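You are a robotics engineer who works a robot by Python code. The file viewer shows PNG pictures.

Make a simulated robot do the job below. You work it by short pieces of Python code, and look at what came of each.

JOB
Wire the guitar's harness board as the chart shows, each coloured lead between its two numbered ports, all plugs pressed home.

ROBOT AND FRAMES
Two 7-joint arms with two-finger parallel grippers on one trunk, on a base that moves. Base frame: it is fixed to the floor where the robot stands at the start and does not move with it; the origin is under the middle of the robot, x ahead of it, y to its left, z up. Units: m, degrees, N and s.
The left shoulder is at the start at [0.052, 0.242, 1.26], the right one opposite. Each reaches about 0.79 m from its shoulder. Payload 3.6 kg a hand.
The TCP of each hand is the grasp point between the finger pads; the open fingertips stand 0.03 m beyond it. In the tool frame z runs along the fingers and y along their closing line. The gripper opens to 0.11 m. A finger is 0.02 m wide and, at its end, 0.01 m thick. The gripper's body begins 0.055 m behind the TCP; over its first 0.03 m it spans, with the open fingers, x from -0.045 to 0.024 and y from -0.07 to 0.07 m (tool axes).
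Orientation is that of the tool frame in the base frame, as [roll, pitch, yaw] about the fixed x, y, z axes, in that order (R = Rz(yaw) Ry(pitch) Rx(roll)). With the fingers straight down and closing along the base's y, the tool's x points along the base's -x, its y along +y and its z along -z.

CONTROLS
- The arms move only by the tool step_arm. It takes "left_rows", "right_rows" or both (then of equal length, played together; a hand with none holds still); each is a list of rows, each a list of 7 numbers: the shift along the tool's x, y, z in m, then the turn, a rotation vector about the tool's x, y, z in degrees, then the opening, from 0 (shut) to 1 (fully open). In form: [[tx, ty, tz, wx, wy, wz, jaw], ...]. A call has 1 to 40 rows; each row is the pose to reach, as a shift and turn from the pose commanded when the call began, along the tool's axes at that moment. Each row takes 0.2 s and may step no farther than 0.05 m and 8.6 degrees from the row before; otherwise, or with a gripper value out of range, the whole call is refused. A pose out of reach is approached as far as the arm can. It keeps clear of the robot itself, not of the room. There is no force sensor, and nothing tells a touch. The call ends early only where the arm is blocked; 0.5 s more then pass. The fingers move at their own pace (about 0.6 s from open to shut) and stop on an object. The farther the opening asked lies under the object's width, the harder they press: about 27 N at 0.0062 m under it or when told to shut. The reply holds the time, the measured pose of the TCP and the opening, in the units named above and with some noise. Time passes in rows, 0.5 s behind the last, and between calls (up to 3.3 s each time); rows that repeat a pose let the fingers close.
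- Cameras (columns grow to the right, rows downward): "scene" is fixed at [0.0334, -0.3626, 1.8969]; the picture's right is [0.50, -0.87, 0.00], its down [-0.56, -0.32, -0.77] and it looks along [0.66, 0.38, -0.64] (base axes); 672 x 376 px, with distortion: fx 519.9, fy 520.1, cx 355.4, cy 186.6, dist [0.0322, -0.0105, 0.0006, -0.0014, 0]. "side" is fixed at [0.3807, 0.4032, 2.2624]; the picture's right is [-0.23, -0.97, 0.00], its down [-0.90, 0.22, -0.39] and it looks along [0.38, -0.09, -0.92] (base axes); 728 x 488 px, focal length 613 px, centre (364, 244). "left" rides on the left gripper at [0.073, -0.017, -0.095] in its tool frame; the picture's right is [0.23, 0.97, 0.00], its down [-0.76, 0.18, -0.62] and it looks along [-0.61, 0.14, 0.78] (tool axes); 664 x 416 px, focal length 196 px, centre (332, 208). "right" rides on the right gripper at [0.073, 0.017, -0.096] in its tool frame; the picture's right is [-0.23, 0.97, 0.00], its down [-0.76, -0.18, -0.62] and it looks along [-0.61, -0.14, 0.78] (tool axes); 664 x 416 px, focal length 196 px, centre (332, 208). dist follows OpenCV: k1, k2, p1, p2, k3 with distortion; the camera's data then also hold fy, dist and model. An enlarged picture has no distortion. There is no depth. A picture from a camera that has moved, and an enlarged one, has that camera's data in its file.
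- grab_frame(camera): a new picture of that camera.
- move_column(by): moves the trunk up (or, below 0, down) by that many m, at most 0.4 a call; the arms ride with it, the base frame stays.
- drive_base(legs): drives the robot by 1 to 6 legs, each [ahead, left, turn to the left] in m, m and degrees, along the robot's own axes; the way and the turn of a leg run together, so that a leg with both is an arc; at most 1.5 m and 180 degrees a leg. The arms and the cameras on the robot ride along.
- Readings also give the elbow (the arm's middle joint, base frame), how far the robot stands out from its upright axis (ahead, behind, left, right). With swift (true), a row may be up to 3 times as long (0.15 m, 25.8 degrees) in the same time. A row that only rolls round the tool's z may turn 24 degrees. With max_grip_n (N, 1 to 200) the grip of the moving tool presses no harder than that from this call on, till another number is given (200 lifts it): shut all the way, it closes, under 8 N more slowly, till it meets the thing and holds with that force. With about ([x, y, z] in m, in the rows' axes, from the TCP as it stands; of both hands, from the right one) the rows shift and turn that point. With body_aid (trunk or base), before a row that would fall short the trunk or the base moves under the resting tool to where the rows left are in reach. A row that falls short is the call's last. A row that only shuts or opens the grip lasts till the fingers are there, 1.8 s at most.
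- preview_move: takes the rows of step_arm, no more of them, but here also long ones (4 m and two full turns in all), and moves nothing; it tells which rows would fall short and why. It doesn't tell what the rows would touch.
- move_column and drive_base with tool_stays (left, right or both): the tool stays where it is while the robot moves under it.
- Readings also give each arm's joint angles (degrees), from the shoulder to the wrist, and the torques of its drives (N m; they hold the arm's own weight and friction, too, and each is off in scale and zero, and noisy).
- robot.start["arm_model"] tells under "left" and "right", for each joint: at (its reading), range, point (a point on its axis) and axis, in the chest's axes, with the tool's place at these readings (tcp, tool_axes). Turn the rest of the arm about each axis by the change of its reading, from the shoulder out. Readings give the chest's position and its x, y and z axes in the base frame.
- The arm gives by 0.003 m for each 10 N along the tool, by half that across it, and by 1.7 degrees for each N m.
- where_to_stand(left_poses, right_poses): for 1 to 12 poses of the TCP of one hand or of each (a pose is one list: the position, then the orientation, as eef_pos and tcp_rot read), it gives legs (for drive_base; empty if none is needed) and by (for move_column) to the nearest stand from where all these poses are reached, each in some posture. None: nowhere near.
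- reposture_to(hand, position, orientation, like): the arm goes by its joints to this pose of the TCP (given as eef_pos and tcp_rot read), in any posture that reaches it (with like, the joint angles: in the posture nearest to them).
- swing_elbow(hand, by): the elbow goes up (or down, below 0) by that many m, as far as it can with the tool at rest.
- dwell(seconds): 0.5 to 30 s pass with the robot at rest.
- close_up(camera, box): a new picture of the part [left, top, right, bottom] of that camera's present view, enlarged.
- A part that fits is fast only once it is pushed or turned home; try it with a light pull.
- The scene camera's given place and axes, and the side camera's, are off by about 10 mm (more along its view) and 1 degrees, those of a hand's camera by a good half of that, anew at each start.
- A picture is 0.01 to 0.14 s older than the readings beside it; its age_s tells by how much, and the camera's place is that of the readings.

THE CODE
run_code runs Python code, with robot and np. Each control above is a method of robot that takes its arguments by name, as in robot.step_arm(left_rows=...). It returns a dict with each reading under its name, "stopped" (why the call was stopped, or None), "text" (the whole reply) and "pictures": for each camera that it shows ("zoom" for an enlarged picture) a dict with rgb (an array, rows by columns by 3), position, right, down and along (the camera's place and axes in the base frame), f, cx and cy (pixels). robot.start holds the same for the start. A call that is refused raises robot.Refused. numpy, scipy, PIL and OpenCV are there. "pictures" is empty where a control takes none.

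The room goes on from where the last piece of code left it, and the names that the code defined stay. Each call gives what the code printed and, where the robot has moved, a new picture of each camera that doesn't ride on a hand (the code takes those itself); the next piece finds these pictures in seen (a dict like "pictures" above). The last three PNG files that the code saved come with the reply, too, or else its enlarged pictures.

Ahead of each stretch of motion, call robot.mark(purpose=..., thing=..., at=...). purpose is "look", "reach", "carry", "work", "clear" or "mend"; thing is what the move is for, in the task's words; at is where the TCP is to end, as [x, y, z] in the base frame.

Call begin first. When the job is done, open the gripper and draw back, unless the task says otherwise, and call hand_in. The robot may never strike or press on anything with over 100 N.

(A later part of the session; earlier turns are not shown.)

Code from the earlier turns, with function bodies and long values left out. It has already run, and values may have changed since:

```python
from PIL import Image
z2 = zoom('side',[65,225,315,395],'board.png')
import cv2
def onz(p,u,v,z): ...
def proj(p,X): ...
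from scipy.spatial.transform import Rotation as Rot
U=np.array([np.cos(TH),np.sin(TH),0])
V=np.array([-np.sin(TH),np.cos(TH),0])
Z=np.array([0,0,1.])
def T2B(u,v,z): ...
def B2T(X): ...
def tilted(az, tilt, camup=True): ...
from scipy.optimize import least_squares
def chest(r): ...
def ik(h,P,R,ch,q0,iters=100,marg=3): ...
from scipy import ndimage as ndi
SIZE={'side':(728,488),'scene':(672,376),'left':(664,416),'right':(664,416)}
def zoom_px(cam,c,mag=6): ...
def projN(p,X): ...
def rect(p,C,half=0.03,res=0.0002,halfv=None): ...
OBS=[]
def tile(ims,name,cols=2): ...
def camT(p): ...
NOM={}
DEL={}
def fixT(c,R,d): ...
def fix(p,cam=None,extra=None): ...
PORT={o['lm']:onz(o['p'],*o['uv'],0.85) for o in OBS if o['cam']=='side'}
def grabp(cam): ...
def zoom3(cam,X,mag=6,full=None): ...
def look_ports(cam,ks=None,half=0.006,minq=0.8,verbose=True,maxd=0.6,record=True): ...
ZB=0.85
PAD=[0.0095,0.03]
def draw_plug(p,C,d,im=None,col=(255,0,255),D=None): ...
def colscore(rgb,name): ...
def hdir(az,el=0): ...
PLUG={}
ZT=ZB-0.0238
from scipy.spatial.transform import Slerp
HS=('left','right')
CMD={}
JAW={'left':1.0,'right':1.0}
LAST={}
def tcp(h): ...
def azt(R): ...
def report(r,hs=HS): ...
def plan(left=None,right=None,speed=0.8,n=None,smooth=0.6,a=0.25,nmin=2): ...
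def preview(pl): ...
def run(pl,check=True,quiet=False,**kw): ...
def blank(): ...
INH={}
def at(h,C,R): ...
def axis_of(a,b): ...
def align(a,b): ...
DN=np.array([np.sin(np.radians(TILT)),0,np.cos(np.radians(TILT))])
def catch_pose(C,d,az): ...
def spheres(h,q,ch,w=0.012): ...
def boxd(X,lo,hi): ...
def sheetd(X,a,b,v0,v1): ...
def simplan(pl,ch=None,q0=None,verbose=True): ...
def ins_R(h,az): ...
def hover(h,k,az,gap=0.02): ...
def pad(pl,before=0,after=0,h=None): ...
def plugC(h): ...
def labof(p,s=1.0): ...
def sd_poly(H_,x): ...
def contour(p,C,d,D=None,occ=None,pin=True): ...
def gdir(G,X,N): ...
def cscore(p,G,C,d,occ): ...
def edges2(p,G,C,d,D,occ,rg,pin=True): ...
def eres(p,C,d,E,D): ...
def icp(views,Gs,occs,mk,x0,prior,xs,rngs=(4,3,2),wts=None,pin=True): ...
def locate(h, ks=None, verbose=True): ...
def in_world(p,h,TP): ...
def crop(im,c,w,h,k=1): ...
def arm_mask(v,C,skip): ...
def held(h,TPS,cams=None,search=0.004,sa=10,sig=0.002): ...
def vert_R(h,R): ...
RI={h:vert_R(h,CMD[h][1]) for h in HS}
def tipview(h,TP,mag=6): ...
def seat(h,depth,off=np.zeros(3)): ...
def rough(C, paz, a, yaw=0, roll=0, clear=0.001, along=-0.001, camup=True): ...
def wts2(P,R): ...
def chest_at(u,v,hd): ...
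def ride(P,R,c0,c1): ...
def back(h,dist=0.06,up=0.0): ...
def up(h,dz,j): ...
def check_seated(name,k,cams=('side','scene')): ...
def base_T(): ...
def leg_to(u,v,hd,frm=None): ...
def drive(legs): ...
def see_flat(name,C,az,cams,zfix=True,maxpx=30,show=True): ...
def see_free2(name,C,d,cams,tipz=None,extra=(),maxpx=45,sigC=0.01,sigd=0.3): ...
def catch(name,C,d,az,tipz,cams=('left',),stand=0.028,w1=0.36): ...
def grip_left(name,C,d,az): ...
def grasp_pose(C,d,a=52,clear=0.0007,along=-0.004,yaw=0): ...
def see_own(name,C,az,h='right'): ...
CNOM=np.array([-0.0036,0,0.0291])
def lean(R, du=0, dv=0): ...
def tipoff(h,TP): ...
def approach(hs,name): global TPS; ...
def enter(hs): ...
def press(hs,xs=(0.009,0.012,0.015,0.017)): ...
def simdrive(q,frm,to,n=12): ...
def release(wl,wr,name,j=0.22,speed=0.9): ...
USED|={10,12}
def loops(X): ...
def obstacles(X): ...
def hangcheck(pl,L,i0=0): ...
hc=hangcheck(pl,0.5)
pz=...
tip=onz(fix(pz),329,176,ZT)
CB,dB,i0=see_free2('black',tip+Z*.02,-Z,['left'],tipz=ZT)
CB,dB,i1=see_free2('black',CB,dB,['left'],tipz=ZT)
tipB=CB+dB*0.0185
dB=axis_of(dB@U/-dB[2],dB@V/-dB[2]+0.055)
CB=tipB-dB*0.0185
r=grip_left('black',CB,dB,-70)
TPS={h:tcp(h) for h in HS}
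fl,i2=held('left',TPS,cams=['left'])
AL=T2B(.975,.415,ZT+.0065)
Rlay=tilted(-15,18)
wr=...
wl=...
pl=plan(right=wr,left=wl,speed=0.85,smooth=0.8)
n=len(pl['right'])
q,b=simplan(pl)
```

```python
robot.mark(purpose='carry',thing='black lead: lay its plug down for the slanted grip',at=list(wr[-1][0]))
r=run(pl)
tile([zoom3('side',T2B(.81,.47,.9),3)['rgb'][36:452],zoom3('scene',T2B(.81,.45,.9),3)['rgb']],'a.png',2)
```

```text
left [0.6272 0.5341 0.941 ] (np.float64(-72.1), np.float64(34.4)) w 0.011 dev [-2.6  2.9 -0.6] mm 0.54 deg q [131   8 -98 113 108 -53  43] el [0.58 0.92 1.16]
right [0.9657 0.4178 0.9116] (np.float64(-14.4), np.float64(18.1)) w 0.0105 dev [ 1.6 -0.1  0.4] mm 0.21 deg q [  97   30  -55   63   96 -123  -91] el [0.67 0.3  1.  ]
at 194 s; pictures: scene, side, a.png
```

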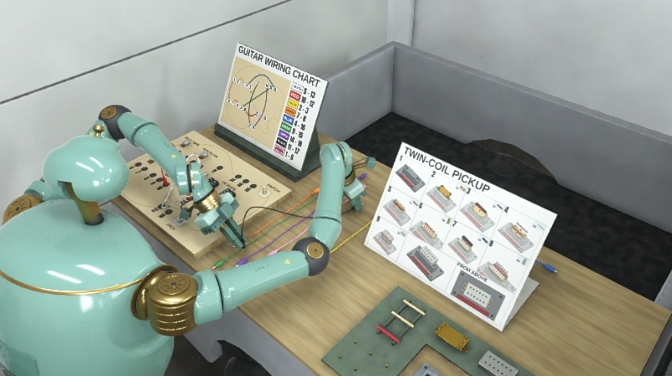

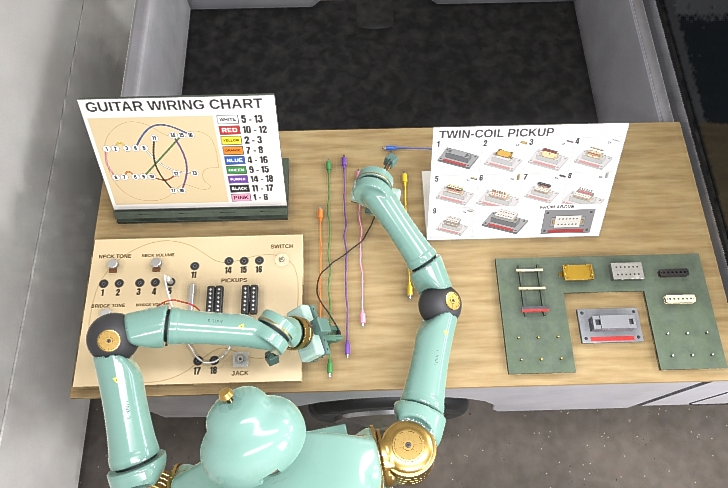

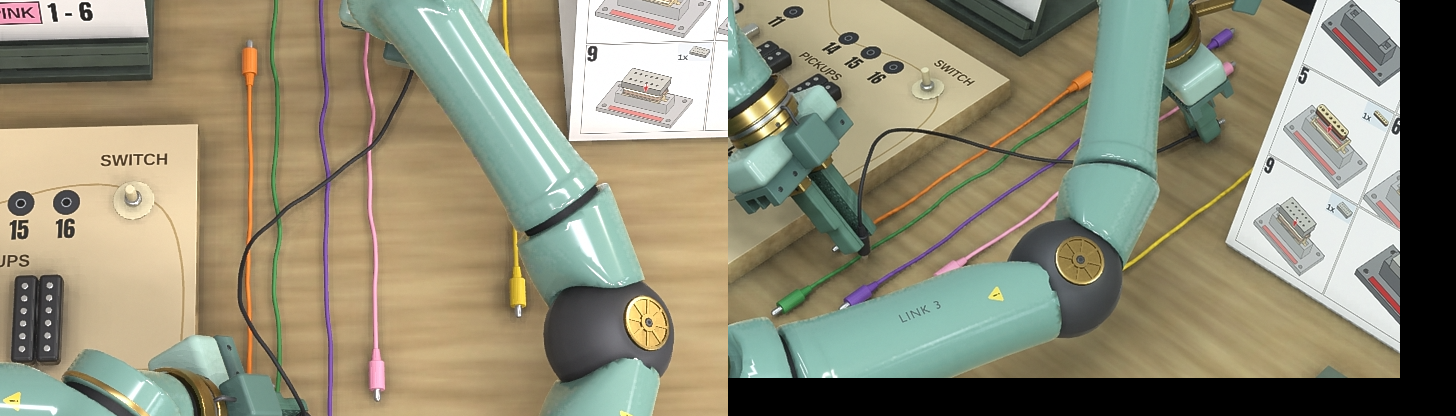

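```python
def regrip(name,AL,az,a0):
    d=hdir(az);Pg,Rg=grasp_pose(AL,d,clear=0.0015);robot.mark(purpose='reach',thing=name+' lead: slanted grip on its plug',at=list(Pg))
    JAW['right']=0.18;pl=plan(right=[(*grasp_pose(AL,d,a=(a0+52)/2,clear=0.002,along=-0.007),0.2),(Pg,Rg,0.2)],speed=0.95);pl['right']=[(*CMD['right'],0.18)]*2+pl['right'];q,b=simplan(pl)
    r=run(pl);return see_own(name,AL,az)
CMD['right']=((tcp('right')[0]+CMD['right'][0])/2,CMD['right'][1])
CA,azA,im=regrip('black',AL+U*.001,np.radians(-15),18)
a=zoom3('side',T2B(.60,.81,.91),6);b=zoom3('scene',T2B(.60,.81,.91),6)
tile([im,a['rgb'][36:452],b['rgb']],'a.png',3)
```

```text
rows 8 {'r arm-table': (0.022, 'upper', 7), 'r-poster': (0.051, 'body', 0), 'r-tray': (0.053, 'upper', 7)}
   right [  85   41  -60   96   58 -104  -81] err 0.0 margin (41, 6) elbow [0.64 0.24 0.95]
right [0.9559 0.4209 0.9068] (np.float64(-15.2), np.float64(52.1)) w 0.0215 dev [-0.1  0.6  1.8] mm 0.19 deg q [  85   41  -60   96   58 -105  -80] el [0.64 0.24 0.95]
black lying [0.9775 0.4176 0.8841] shift [1.5 2.6 0. ] az -18.4 grow 0.06 [92] 0.26
at 196 s; pictures: scene, side
```

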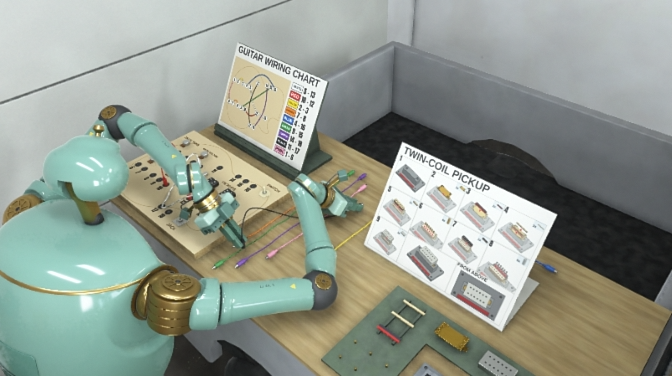

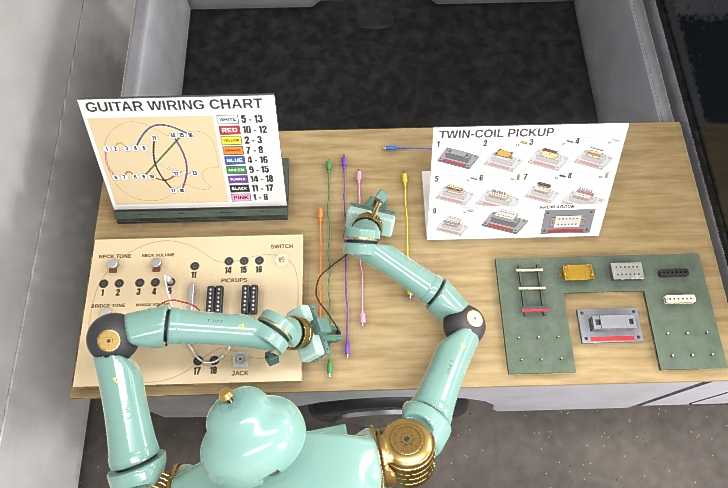

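```python
a=zoom3('side',T2B(.60,.81,.91),6);b=zoom3('scene',T2B(.60,.81,.91),6)
tile([im,a['rgb'][36:452],b['rgb']],'b.png',3)
```

```text
at 196 s; pictures: none, as the robot has not moved
```

```python
Image.fromarray(np.hstack([im[:378],a['rgb'][55:433,100:640],b['rgb'][:,60:620]])).save('b.png')
```

```text
at 196 s; pictures: b.png
```

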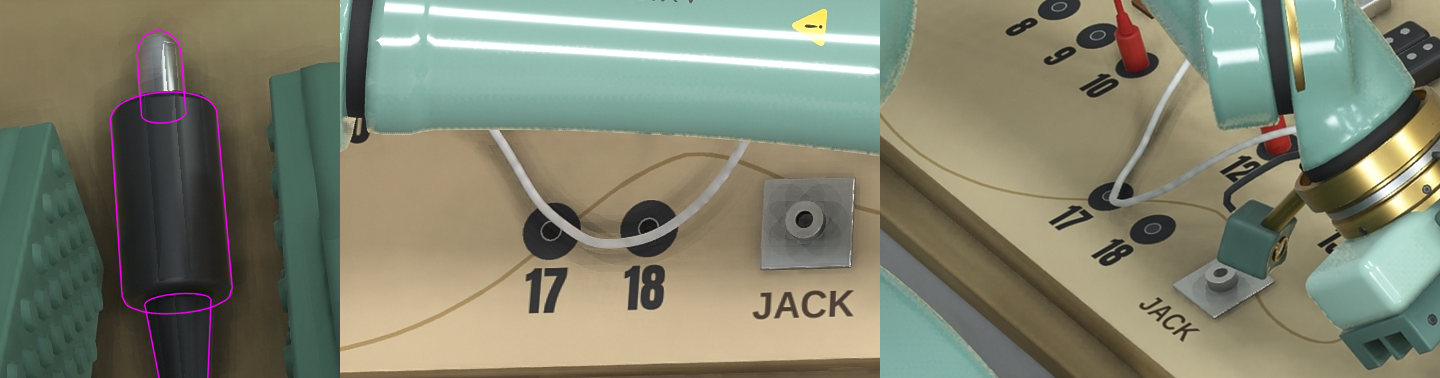

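```python
def cable_pts(name,views,lo,hi,res=0.001,thr=0.5):
    g=np.stack(np.meshgrid(*[np.arange(a,b,res) for a,b in zip(lo,hi)],indexing='ij'),-1).reshape(-1,3);X=g[:,:1]*U+g[:,1:2]*V+g[:,2:]*Z;ok=np.ones(len(X),bool)
    for v in views:
        m=colscore(v['rgb'],name)>thr;dt=ndi.distance_transform_edt(m);uv=projN(v,X).astype(int);H,W=m.shape;ins=(uv[:,0]>=0)&(uv[:,0]<W)&(uv[:,1]>=0)&(uv[:,1]<H)
        r_=0.0018*v['f']/np.linalg.norm(X.mean(0)-v['position']);ok&=ins&(dt[np.clip(uv[:,1],0,H-1),np.clip(uv[:,0],0,W-1)]>0.55*r_)
    return g[ok]
G=cable_pts('white',[fix(a),fix(b)],(.56,.74,ZB),(.64,.88,ZB+.04))
for v in np.arange(.75,.87,.008):
    m=np.abs(G[:,1]-v)<.0015
    if m.any():print(round(v,3),np.round(G[m].mean(0)[0],4),'h',round((G[m].mean(0)[2]-ZB)*1000,1),m.sum(),np.round(np.ptp(G[m],axis=0)*1000))
print(B2T(PORT[17]),B2T(PORT[18]));blank()
```

```text
0.75 0.5732 h 1.2 35 [5. 2. 4.]
0.766 0.639 h 39.2 5 [0. 2. 2.]
0.774 0.5819 h 37.1 9 [2. 2. 2.]
0.782 0.5787 h 31.7 11 [2. 2. 3.]
0.79 0.5758 h 31.8 24 [ 4.  2. 14.]
0.798 0.5763 h 24.4 27 [ 3.  2. 10.]
0.806 0.5779 h 17.6 31 [2. 2. 7.]
0.814 0.581 h 10.9 27 [2. 2. 7.]
0.822 0.5858 h 5.0 38 [ 3.  2. 10.]
0.83 0.5923 h 4.7 26 [4. 2. 5.]
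0.838 0.6009 h 2.8 26 [6. 2. 4.]
0.846 0.613 h 2.3 31 [6. 2. 5.]
0.854 0.6233 h 3.2 16 [3. 2. 5.]
[0.5866 0.8301 0.902 ] [0.5866 0.7943 0.902 ]
at 196 s; pictures: a.png
```

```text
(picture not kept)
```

```python
def close_right(CA,azA):
    CMD['right']=tcp('right');Pg,Rg=grasp_pose(CA,hdir(azA),clear=0.0003)
    r=run({'right':[(Pg,Rg,0.2),(Pg,Rg,0.18),(Pg,Rg,0.)]},check=False);INH['right']=(CNOM.copy(),DN.copy());return Pg,Rg
Pg,Rg=close_right(CA,azA)
Rm=Slerp([0,1],Rot.from_matrix([Rg,lean(ins_R('right',78),0,-10)]))
wr=[at('right',CA+Z*.04-U*.01,Rg),at('right',T2B(.87,.55,1.06),Rm(0.45).as_matrix()),at('right',T2B(.82,.80,1.04),Rm(1).as_matrix()),hover('right',11,78,0.02)]
wl=[at('left',T2B(.63,.53,.99),ins_R('left',-72)),at('left',T2B(.58,.68,1.06),ins_R('left',-75)),at('left',T2B(.565,.80,1.03),ins_R('left',-78)),at('left',T2B(.567,.812,ZB+.041),ins_R('left',-78))]
pl=plan(left=wl,right=wr,speed=0.9,smooth=1.0);q,b=simplan(pl);print(preview(pl));blank()
```

```text
right [0.9568 0.4241 0.9036] (np.float64(-18.2), np.float64(52.3)) w 0.0104 dev [-1.  -0.  -0.2] mm 0.33 deg q [  85   39  -60   94   57 -108  -77] el [0.64 0.25 0.95]
rows 26 {'l-loops': (0.035, 'body', 21), 'r arm-table': (0.021, 'upper', 0), 'r arm-board': (0.094, 'fore', 25), 'r-poster': (0.075, 'body', 0), 'r-tray': (0.064, 'upper', 0), 'r-loops': (0.071, 'body', 25)}
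   left [124  70 -87 137 141 -78   1] err 0.0001 margin (7, 4) elbow [0.37 1.16 1.07]
   right [ 98  -4 -57  65  98 -93  20] err 0.0001 margin (16, 6) elbow [0.67 0.48 1.  ]
   plug distance [0.36 0.36 0.35 0.35 0.34 0.33 0.32 0.31 0.3  0.3  0.29 0.29 0.28 0.28
 0.28 0.27 0.27 0.26 0.26 0.26 0.25 0.25 0.25 0.25 0.25 0.25]
every row is in reach
at 197 s; pictures: scene, side, a.png
```

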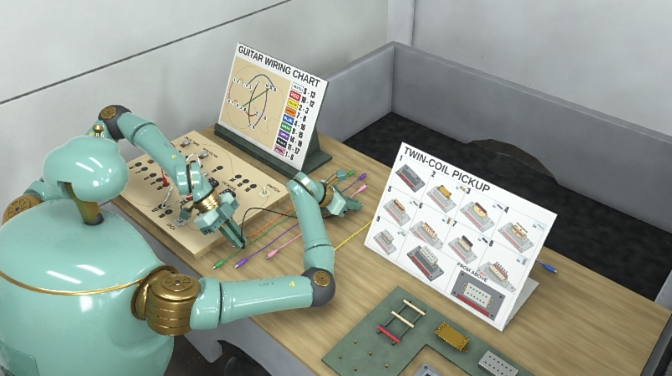

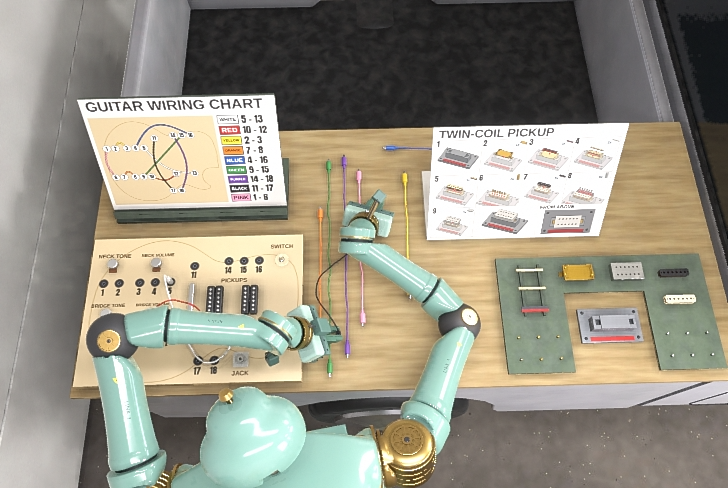

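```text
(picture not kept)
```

```python
robot.mark(purpose='carry',thing='black lead to ports 11 and 17',at=list(wr[-1][0]))
r=run(pl,check=False);TG={'left':17,'right':11}
TPS={h:locate(h) for h in HS}
fl,i1=held('left',TPS);fr,i2=held('right',TPS);tile(i1+i2,'a.png',4)
```

```text
left [0.5611 0.8311 0.9684] (np.float64(-78.3), np.float64(34.3)) w 0.011 dev [-2.5  2.5  1.8] mm 0.39 deg q [126  71 -87 138 142 -78   2] el [0.37 1.17 1.08]
right [0.8061 0.8342 0.9632] (np.float64(78.2), np.float64(38.2)) w 0.0104 dev [-0.3 -0.3 -0.4] mm 0.21 deg q [101  -2 -61  66 101 -90  20] el [0.67 0.47 1.01]
left ports [11, 17, 18] corr [ 1.47 -0.13  0.29] [ 0.01 -0.03  0.01] maxres 0.4 vs cmd [-1.14  2.85  1.43]
right ports [8, 9, 11, 14] corr [-0.16 -1.51 -0.81] [ 0.09  0.04 -0.03] maxres 0.5 vs cmd [-0.83 -1.34 -1.86]
left held: own view [0.08 0.44] 33.7 all [-0.01  1.7 ] 36.9 c [-1.6 -0.1 30.5] ['left', 'side', 'scene'] [66, 40, 50] rms 0.68 sd [0.1  0.09] 0.5
right held: own view [-0.32 -0.32] 36.6 all [-0.36  0.32] 37.7 c [-4.1 -0.  29.2] ['right', 'left', 'side', 'scene'] [53, 66, 26, 22] rms 0.56 sd [0.05 0.03] 0.1
at 203 s; pictures: scene, side, a.png
```

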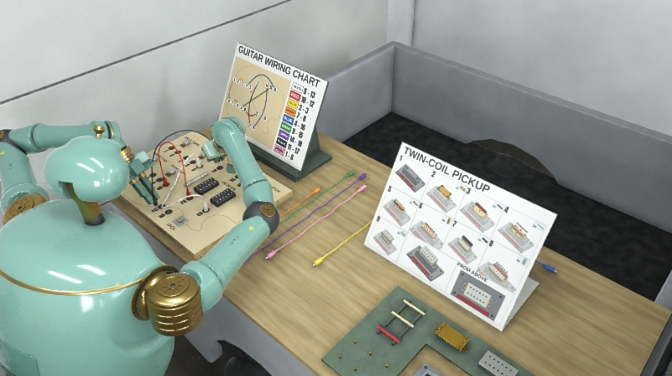

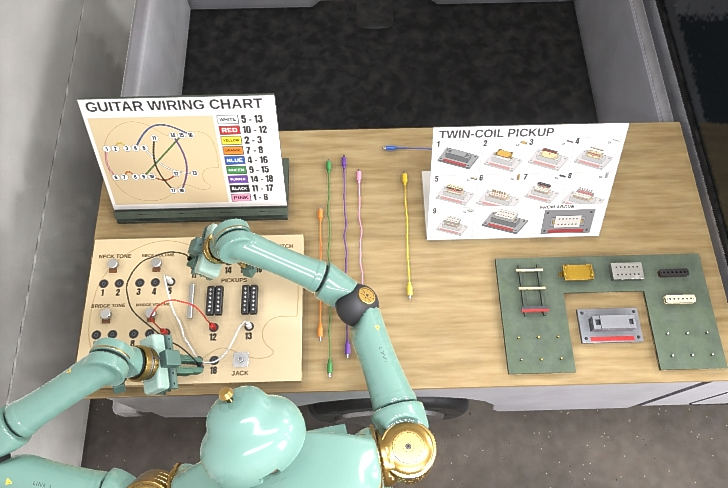

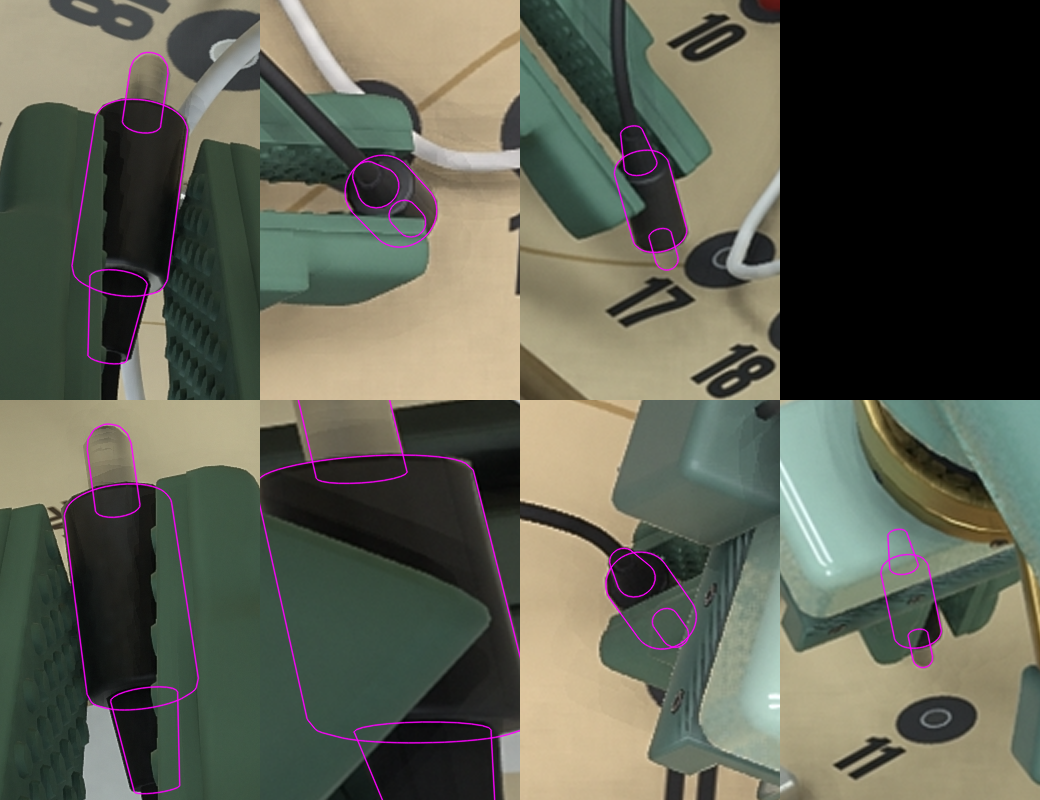

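```python
INH['left']=fl;INH['right']=fr
for h in HS:CMD[h]=TPS[h];RI[h]=vert_R(h,CMD[h][1])
def tipat(h,u,v,hh):return at(h,T2B(u,v,ZB+0.021+hh),RI[h])
robot.mark(purpose='work',thing='black lead: sweep the white cable off port 17 and press the plugs into ports 17 and 11',at=list(seat('left',0.01)[0]))
wl=[tipat('left',.566,.816,.0015)+(None,2),tipat('left',.618,.814,.0012)+(None,3)]
pl=plan(left=wl,n=9,smooth=0.25);sv=CMD['left'];CMD['left']=pl['left'][-1][:2];pl['left']+=plan(left=[seat('left',-0.002)],n=4)['left'];CMD['left']=sv
pl['right']=pad(plan(right=[seat('right',-0.002)],n=6)['right'],7,0,'right')
r=run(pl,check=False)
for h in HS:TPS[h]=locate(h)
i1=[tipview(h,TPS[h],4) for h in HS];tile(i1+[crop(zoom3('side',T2B(.60,.81,.91))['rgb'],(364,244),424,416),crop(zoom3('scene',T2B(.60,.81,.91))['rgb'],(336,189),424,378)],'a.png',4)
```

```text
left [0.5797 0.8475 0.9475] (np.float64(-77.2), np.float64(37.0)) w 0.011 dev [-2.9 -1.8 -0.9] mm 0.39 deg q [119  74 -87 135 139 -76  -7] el [0.36 1.16 1.06]
right [0.8066 0.8341 0.9465] (np.float64(78.2), np.float64(38.0)) w 0.0104 dev [ 0.2 -0.   1. ] mm 0.34 deg q [ 99  -2 -62  67  99 -88  20] el [0.67 0.47 1.  ]
left ports [9, 11, 17] corr [ 1.18  0.52 -0.15] [-0.07  0.    0.02] maxres 0.3 vs cmd [-1.75 -1.33 -0.39]
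right ports [2, 7, 8, 9, 11, 14] corr [ 0.06 -0.78 -0.37] [ 0.03 -0.01  0.06] maxres 0.5 vs cmd [-0.15 -0.51  0.25]
left tip vs port [-1.39 -1.35  1.65] lean [ 0.4 -0. ]
right tip vs port [-0.16 -0.27  2.36] lean [-0.   0.3]
at 206 s; pictures: scene, side, a.png
```

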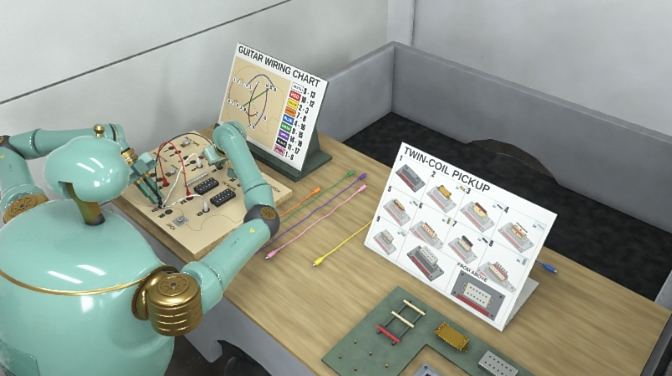

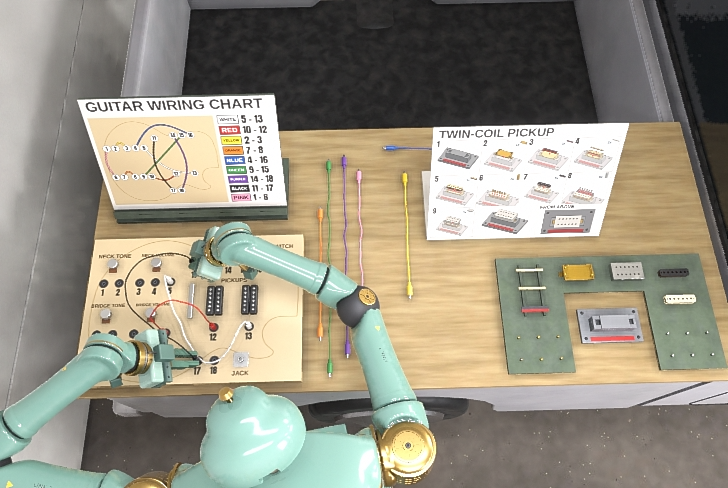

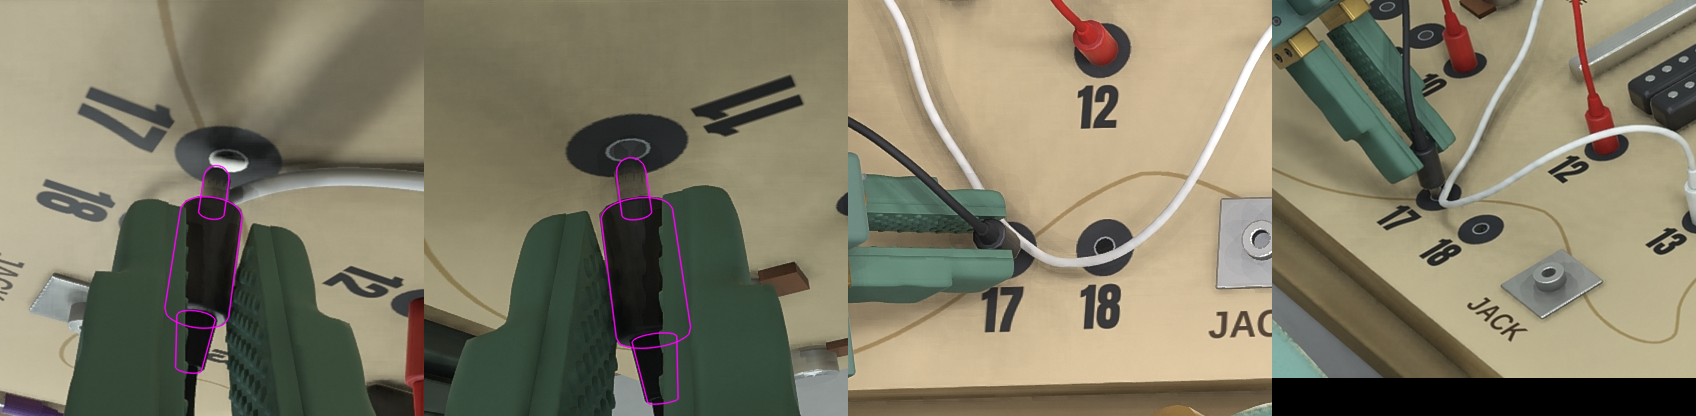

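```python
vs=[fix(zoom3('side',T2B(.59,.82,.91))),fix(zoom3('scene',T2B(.59,.82,.91)))]
G=cable_pts('white',vs,(.56,.80,ZB),(.63,.86,ZB+.03),res=0.0005);p17=B2T(PORT[17])
for v in np.arange(.806,.85,.004):
    m=np.abs(G[:,1]-v)<.0008
    if m.any():g=G[m].mean(0);print(round(v,3),np.round(g[0],4),'h',round((g[2]-ZB)*1000,1),'dist',round(np.hypot(*(g-p17)[:2])*1000,1),np.round(np.ptp(G[m],axis=0)*1000))
i1=enter(['right']);i2=[];i3=[]
if tipoff('right',TPS['right'])[2]<-3:
    i2=press(['right'])
    if tipoff('right',TPS['right'])[2]<-9.55:i3=press(['right'],(0.012,0.0078))
tile(i1+i2+i3,'a.png',3)
```

```text
0.806 0.5783 h 16.2 dist 25.6 [3. 1. 8.]
0.81 0.5797 h 13.2 dist 21.3 [2. 1. 7.]
0.814 0.5816 h 9.9 dist 16.9 [2. 1. 7.]
0.818 0.5841 h 6.5 dist 12.4 [ 3.  1. 10.]
0.822 0.5871 h 5.2 dist 8.2 [3. 1. 9.]
0.842 0.6107 h 3.2 dist 26.8 [2. 1. 4.]
0.846 0.6157 h 2.7 dist 33.1 [5. 1. 7.]
right ports [8, 9, 11, 14] corr [ 1.6 -1.7 -0.3] [ 0.03 -0.   -0.02] maxres 0.3 vs cmd [0.1  0.59 3.02]
right tip vs port [-0.05  0.51 -3.04] lean [-0.2 -0.1]
right ports [8, 9, 14] corr [-0.73 -0.79 -0.71] [ 0.05  0.02 -0.07] maxres 0.3 vs cmd [-0.24  0.07  6.89]
right tip vs port [-0.08  0.5  -9.88] lean [0.2 0.6]
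right ports [7, 8, 9, 14] corr [ 0.39 -0.91 -1.35] [-0.07  0.08  0.05] maxres 0.8 vs cmd [-0.05  0.43 -2.1 ]
right tip vs port [-0.2   0.35 -9.96] lean [-0.2 -0.1]
at 209 s; pictures: scene, side, a.png
```

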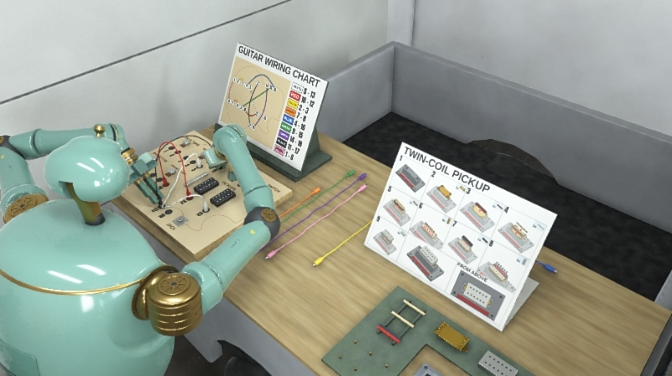

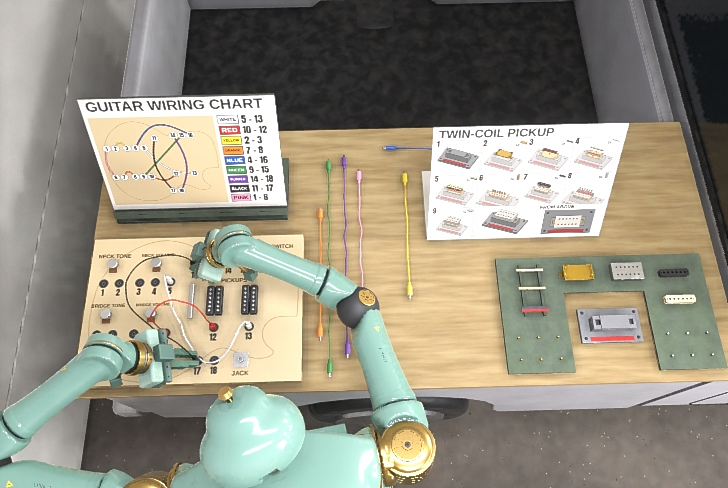

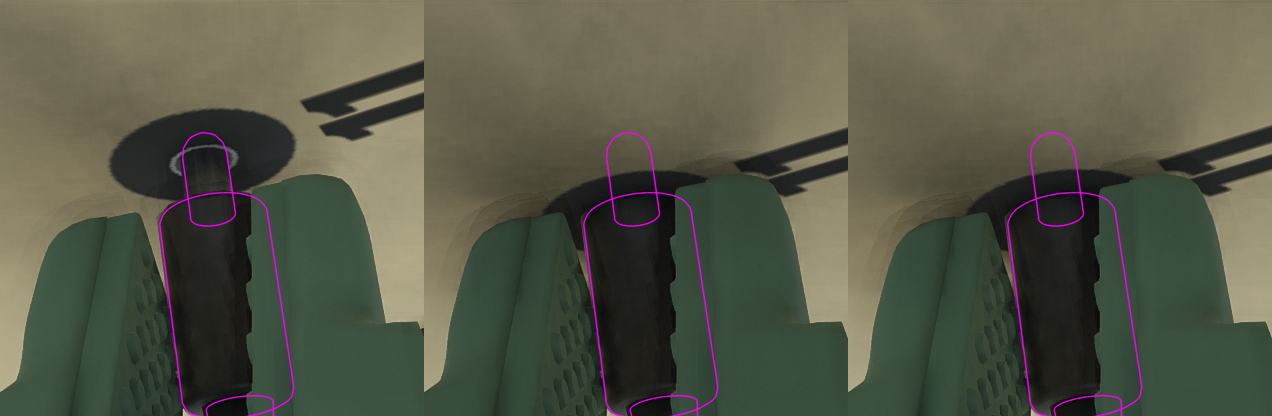

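```python
TPS['left']=locate('left');i1=enter(['left']);i2=[]
if tipoff('left',TPS['left'])[2]<-2.8:i2=press(['left'],(0.008,0.010,0.012))
tile(i1+i2+[crop(zoom3('side',PORT[17])['rgb'],(364,244),424,416,2),crop(zoom3('scene',PORT[17]+Z*.01)['rgb'],(336,189),424,378,3)],'a.png',4)
```

```text
left ports [9, 11, 17] corr [ 1.65  0.21 -0.29] [ 0.01 -0.04 -0.02] maxres 0.3 vs cmd [-1.37 -0.85 -0.86]
left ports [9] corr [ 1.08  2.33 -0.37] [-0.01  0.02  0.03] maxres 0.1 vs cmd [-0.02  0.12  2.86]
left tip vs port [-0.26  0.09 -3.15] lean [-0.1  0. ]
left ports [9, 11] corr [0.29 0.8  0.2 ] [ 0.01 -0.04  0.01] maxres 0.1 vs cmd [-0.21  0.44  4.86]
left tip vs port [-0.21  0.04 -6.96] lean [ 0.1 -0.5]
at 211 s; pictures: scene, side, a.png
```

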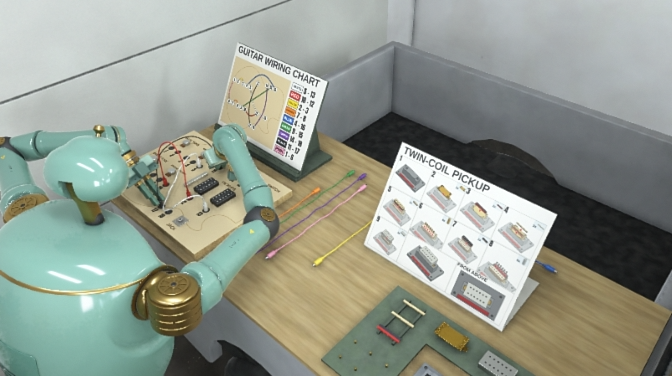

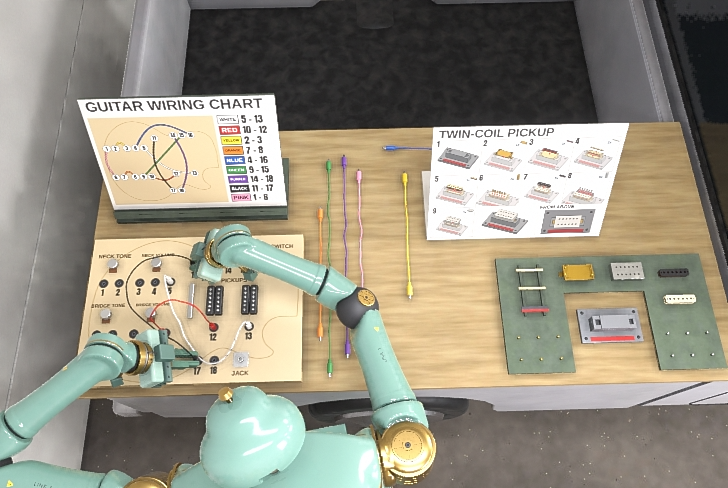

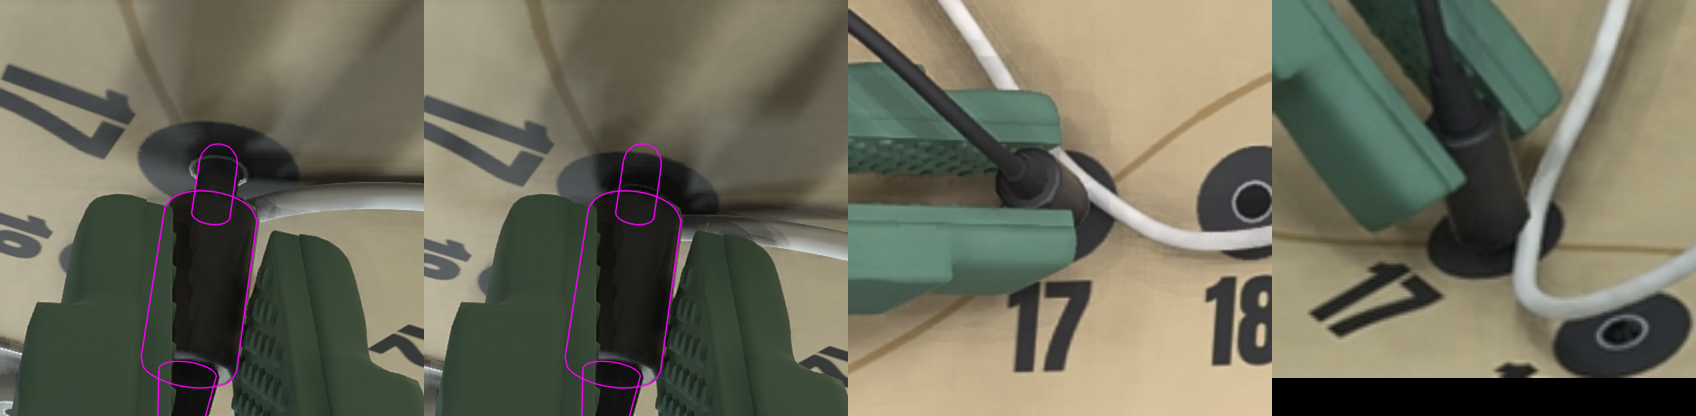

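```python
i2=press(['left'],(0.0145,0.017))
tile(i2+[crop(zoom3('side',PORT[17])['rgb'],(364,244),424,416,2),crop(zoom3('scene',PORT[17]+Z*.01)['rgb'],(336,189),424,378,3)],'a.png',3)
```

```text
left ports [9, 11] corr [ 1.69  0.7  -0.97] [0.03 0.   0.  ] maxres 0.2 vs cmd [0.45 0.51 6.68]
left tip vs port [  0.23  -0.01 -10.11] lean [-0.2 -0.7]
at 212 s; pictures: scene, side, a.png
```

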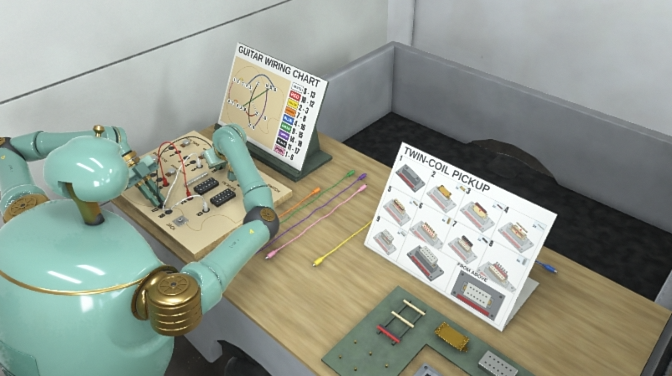

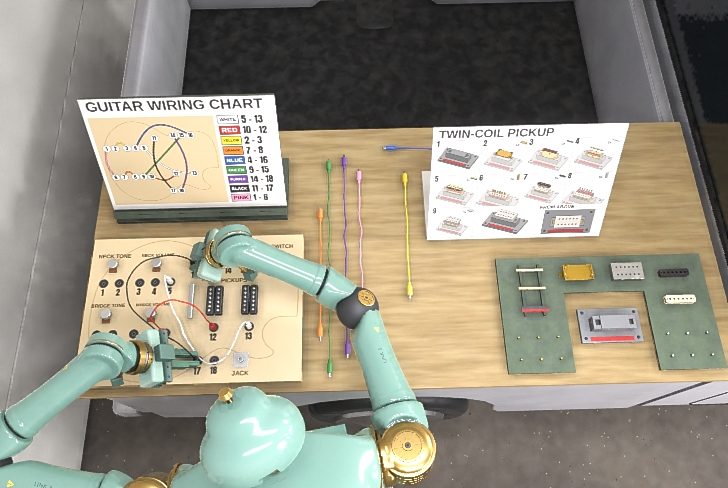

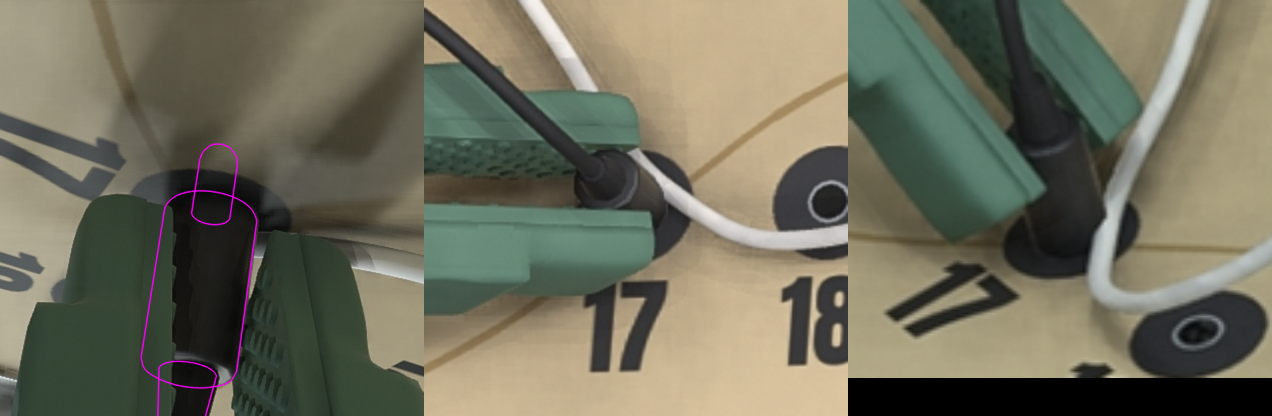

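```python
i2=press(['left'],(0.012,0.0078))
if tipoff('left',TPS['left'])[2]<-9.5:
    x=PLUG['purple','far'];CA=np.r_[x[:2],ZT+.006];azA=x[3];Pg,Rg=grasp_pose(CA,hdir(azA))
    wl=[(*back('left',0.03),0.24,2),(back('left',0.07,0.04)[0],CMD['left'][1],0.24),(T2B(.57,.93,1.13),tilted(-70,38,False),0.4)]
    wr=[(*back('right',0.025),0.24,2),(back('right',0.06,0.04)[0],CMD['right'][1],0.24),(T2B(.93,.56,1.05),tilted(8,45)),(Pg+Z*0.03-U*0.01,Rg,0.26)]
    sv=dict(JAW);JAW.update(left=.22,right=.22);q,b=simplan(plan(left=wl,right=wr,speed=0.9));JAW.update(sv)
    if b['r arm-table'][0]>0.02 and b['r-chart'][0]>0.02:
        r=release(wl,wr,'black');USED|={11,17}
        ims=check_seated('black',11)+check_seated('black',17)
        CA,azA,im=see_own('purple',CA,azA)
        tile([np.hstack(ims),np.hstack([im[:378],zoom3('side',T2B(.71,.85,.95),2.5)['rgb'][50:428,80:620],zoom3('scene',T2B(.70,.85,.97),3.5)['rgb'][:,80:600]])],'a.png',1)
```

```text
left ports [9, 11] corr [0.77 0.11 0.47] [ 0.04  0.01 -0.03] maxres 0.3 vs cmd [-0.06 -0.07 -0.51]
left tip vs port [-0.74  0.13 -8.45] lean [-0.7  0.3]
at 213 s; pictures: scene, side, 1227_zoom.png, 1228_zoom.png, 1231_zoom.png
```

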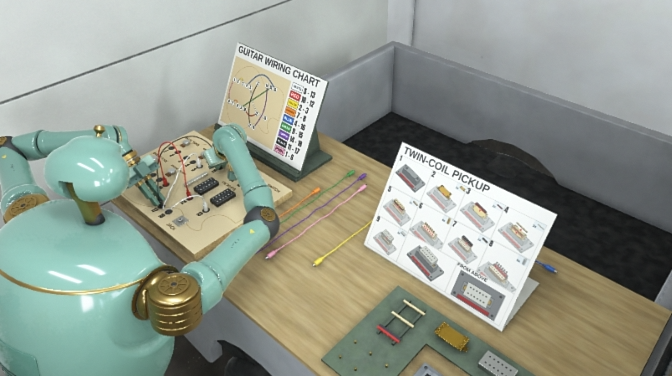

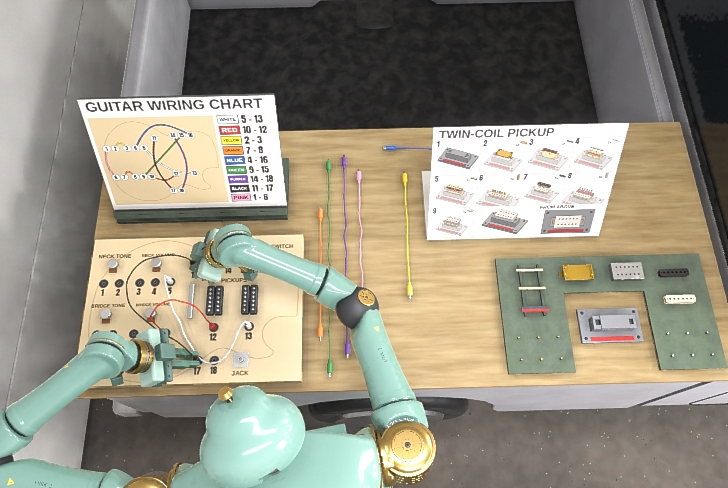

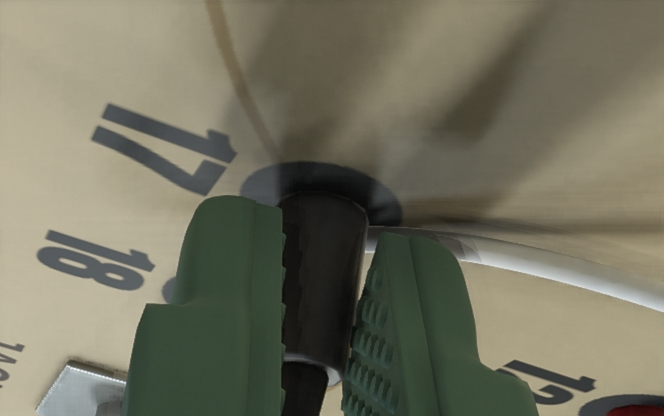

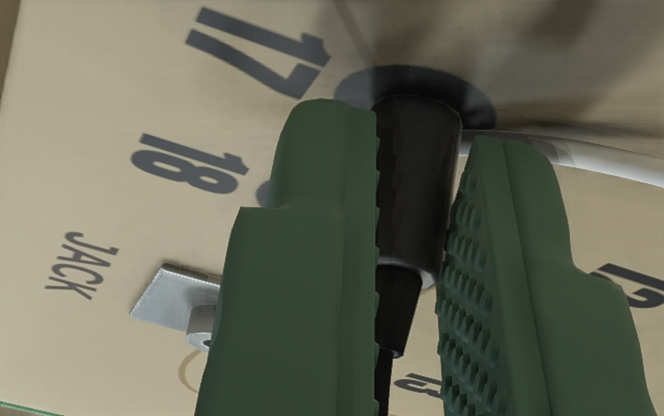

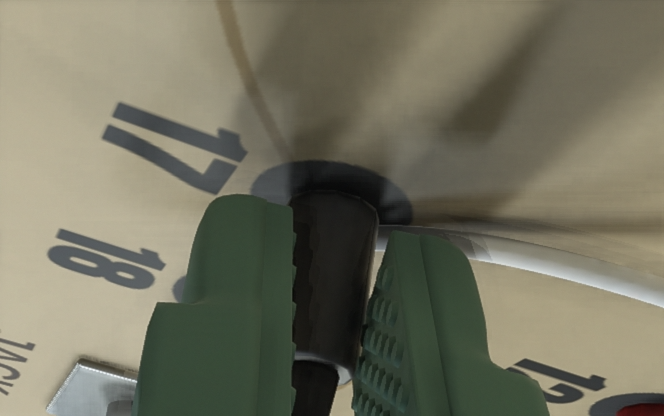

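```python
ZREF=fix(z2,'side');RES=0.0002
NUM={k:PORT[k]-U*0.0225 for k in PORT}
NUM['jack']=onz(ZREF,507,425,ZB);NUM['pickups']=onz(ZREF,490,158,ZB)
def gray_rect(p,C,hu,hv,blur):
    im=rect(p,C,hu,RES,hv).astype(np.float32);valid=im.sum(-1)>0;g=np.log(im.mean(-1)+8)
    g=cv2.GaussianBlur(g,(0,0),blur);g=g-cv2.GaussianBlur(g,(0,0),14);return g,valid
REFP={k:gray_rect(ZREF,C,0.016,0.016,1.0)[0][25:-25,25:-25] for k,C in NUM.items()}
def look_nums(cam,maxd=0.26,thr=0.85,verbose=False):
    full=grabp(cam);ff=fix(full);W,H=SIZE[cam];out=[]
    for k,X in NUM.items():
        d=X-ff['position'];dep=d@ff['along']
        if dep<0.03 or np.linalg.norm(d)>maxd:continue
        uv=proj(ff,X)
        if not(15<uv[0]<W-15 and 15<uv[1]<H-15):continue
        Xt=CMD[cam][1].T@(X-CMD[cam][0]);co=NOM[cam][0];t=(-0.055-co[2])/(Xt[2]-co[2])
        if 0<t<1 and co[0]+t*(Xt[0]-co[0])<0.02 and abs(co[1]+t*(Xt[1]-co[1]))<0.055:continue
        mag=float(np.clip(H/(0.05*ff['f']/dep*np.linalg.norm(d)/dep),2,6));p=zoom_px(cam,uv,mag);pf=fix(p)
        g,valid=gray_rect(pf,X,0.016,0.016,2.2)
        if valid[20:-20,20:-20].mean()<0.99:continue
        r=cv2.matchTemplate(g,REFP[k],cv2.TM_CCOEFF_NORMED);i,j=np.unravel_index(np.argmax(r),r.shape)
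        if r[i,j]<thr or not(0<i<r.shape[0]-1 and 0<j<r.shape[1]-1):
            if verbose:print('  no',k,round(float(r[i,j]),2))
            continue
        di=i+0.5*(r[i-1,j]-r[i+1,j])/(r[i-1,j]-2*r[i,j]+r[i+1,j])-25;dj=j+0.5*(r[i,j-1]-r[i,j+1])/(r[i,j-1]-2*r[i,j]+r[i,j+1])-25
        Y=X-U*di*RES-V*dj*RES;uv=projN(pf,Y);out.append(dict(k=k,X=X,xy=(uv-[p['cx'],p['cy']])/p['f'],sig=0.0009))
        if verbose:print('  num',k,round(float(r[i,j]),2),np.round(B2T(Y-X)[:2]*1000,2))
    return out
def locate(h,ks=None,verbose=True,vv=False):
    n0=len(OBS);ks=ks or [k for k in PORT if k not in USED];look_ports(h,ks,verbose=False,minq=0.55,maxd=0.33,half=0.004)
    ob=[dict(k='p%d'%b['lm'],X=PORT[b['lm']],xy=b['xy'],sig=0.0005) for b in OBS[n0:]]+look_nums(h,verbose=vv)
    p=grabp(h);c0,R0=fixT(*camT(p),DEL[h])
    def res(x):
        c,R=fixT(c0,R0,x);o=[x/([.0012]*3+[.0012]*3)]
        for b in ob:X=R.T@(b['X']-c);o.append((X[:2]/X[2]-b['xy'])/b['sig'])
        return np.concatenate(o)
    s=least_squares(res,np.zeros(6),x_scale=1e-3,loss='soft_l1',f_scale=2.);c,R=fixT(c0,R0,s.x);cn,Rn=fixT(*NOM[h],DEL[h]);Rt=R@Rn.T;Pt=c-Rt@cn
    if verbose:print(h,'marks',' '.join(str(b['k']) for b in ob),'| maxres',np.round(np.abs(s.fun[6:]).max(),1) if ob else None,'vs cmd',np.round(B2T(Pt-CMD[h][0])*1000,2))
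    return Pt,Rt
TPS['left']=locate('left',vv=True);im=tipview('left',TPS['left'])
TPS['right']=locate('right');im2=tipview('right',TPS['right'])
P,R=TPS['left'];v=fix(zoom3('scene',PORT[17]+Z*.01));v2=dict(v,rgb=cv2.resize(v['rgb'],None,fx=4,fy=4,interpolation=cv2.INTER_CUBIC),f=v['f']*4,cx=v['cx']*4,cy=v['cy']*4)
tile([im,crop(draw_plug(v2,PORT[17]+Z*.011,-Z),projN(v2,PORT[17]+Z*.011),424,416)],'a.png')
```

```text
num 5 0.98 [ 0.29 -0.21]
  num 10 0.97 [-0.8  -0.32]
  no 12 0.82
  num 17 0.91 [-1.4  -0.73]
  num 18 0.93 [-1.42 -0.79]
  num jack 0.97 [-1.35 -0.68]
left marks p9 p11 5 10 17 18 jack | maxres 0.6 vs cmd [ 0.6  -0.04 -0.88]
left tip vs port [-0.07  0.07 -8.79] lean [-0.7  0.2]
right marks p7 p8 p9 p14 3 4 5 11 | maxres 0.5 vs cmd [-0.02  0.61 -1.87]
right tip vs port [-0.17  0.32 -9.83] lean [-0.2 -0.4]
at 213 s; pictures: a.png
```

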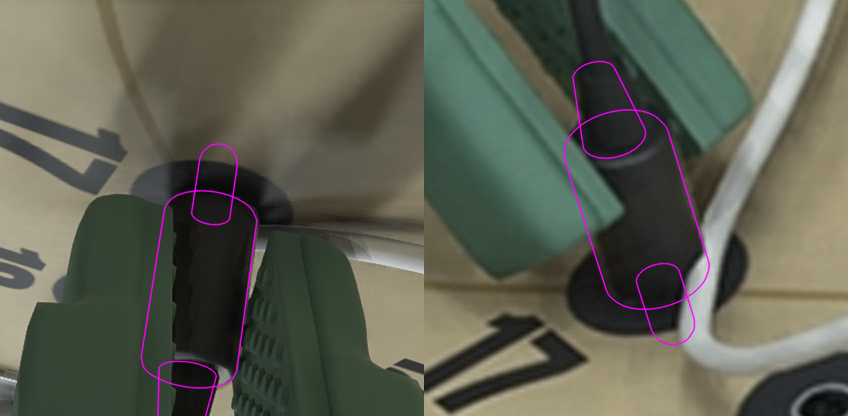

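```python
def tipc(u,v,hh,R):return T2B(u,v,ZB+hh)-R[:,2]*PAD[1],R
Rh=tilted(105,38,False)
wr=[(*back('right',0.025),0.24,2),(back('right',0.06,0.05)[0],CMD['right'][1],0.24),(*tipc(.70,.72,.12,tilted(95,38,False)),0.1),(*tipc(.56,.765,.08,Rh),0.02),(*tipc(.556,.788,.02,Rh),0.02,1.5),(*tipc(.603,.786,.02,Rh),0.02,2.5)]
sv=dict(JAW);JAW.update(right=.22);pl=plan(right=wr,speed=0.9,smooth=0.4);JAW.update(sv);pl['right']=[(*CMD['right'],.22)]*2+pl['right'];n=len(pl['right'])
pl['left']=pad([(*seat('left',x),0.) for x in(0.005,0.001,-0.002,-0.003)],2,n-6,'left')
q,b=simplan(pl);print(preview(pl));blank()
```

```text
rows 21 {'l-loops': (0.015, 'body', 20), 'r arm-table': (0.031, 'upper', 20), 'r arm-board': (0.084, 'fore', 0), 'r-loops': (0.037, 'body', 19), 'arms': (0.024, 'finger', 'finger', 16)}
   right [ 92  11 -62 112 112 -96  29] err 0.0002 margin (21, 2) elbow [0.68 0.4  0.96]
   left [118  73 -86 134 140 -76  -7] err 0.0001 margin (10, 4) elbow [0.36 1.17 1.06]
   plug distance [0.23 0.23 0.23 0.22 0.22 0.22 0.23 0.21 0.2  0.18 0.16 0.13 0.1  0.08
 0.06 0.05 0.04 0.04 0.04 0.04 0.04]
every row is in reach
at 213 s; pictures: scene, side, a.png
```

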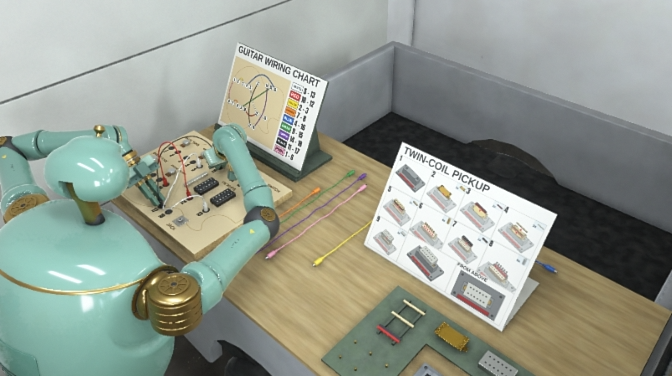

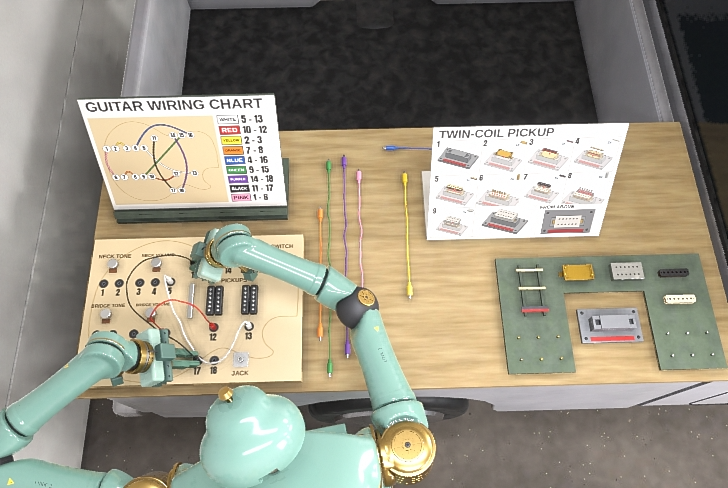

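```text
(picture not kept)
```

```python
robot.mark(purpose='mend',thing='black lead: hold the white cable clear of port 17',at=list(wr[-1][0]))
r=run(pl,check=False);USED|={11}
TPS['left']=locate('left');im=tipview('left',TPS['left'],4)
ims=check_seated('black',11)
tile([im,crop(zoom3('side',T2B(.60,.81,.91))['rgb'],(364,244),424,416),crop(zoom3('scene',T2B(.60,.81,.91))['rgb'],(336,189),424,378),np.hstack(ims)],'a.png',4)
```

```text
right [0.609  0.7716 0.9461] (np.float64(104.8), np.float64(37.9)) w 0.004 dev [1.5 2.7 1.5] mm 0.19 deg q [ 92  10 -62 112 112 -96  29] el [0.67 0.41 0.96]
left [0.5816 0.849  0.9502] (np.float64(-78.5), np.float64(36.7)) w 0.011 dev [-1.  -0.2  0.7] mm 0.42 deg q [119  73 -87 133 140 -76  -7] el [0.36 1.17 1.06]
left marks p9 p17 10 12 17 18 jack | maxres 0.5 vs cmd [0.92 0.01 1.96]
left tip vs port [0.59 0.06 4.91] lean [-0.3  0.1]
black 11 proud mm 0.32 lean [ 0.1 -0.9] [67, 0] 0.35
at 218 s; pictures: scene, side, a.png
```

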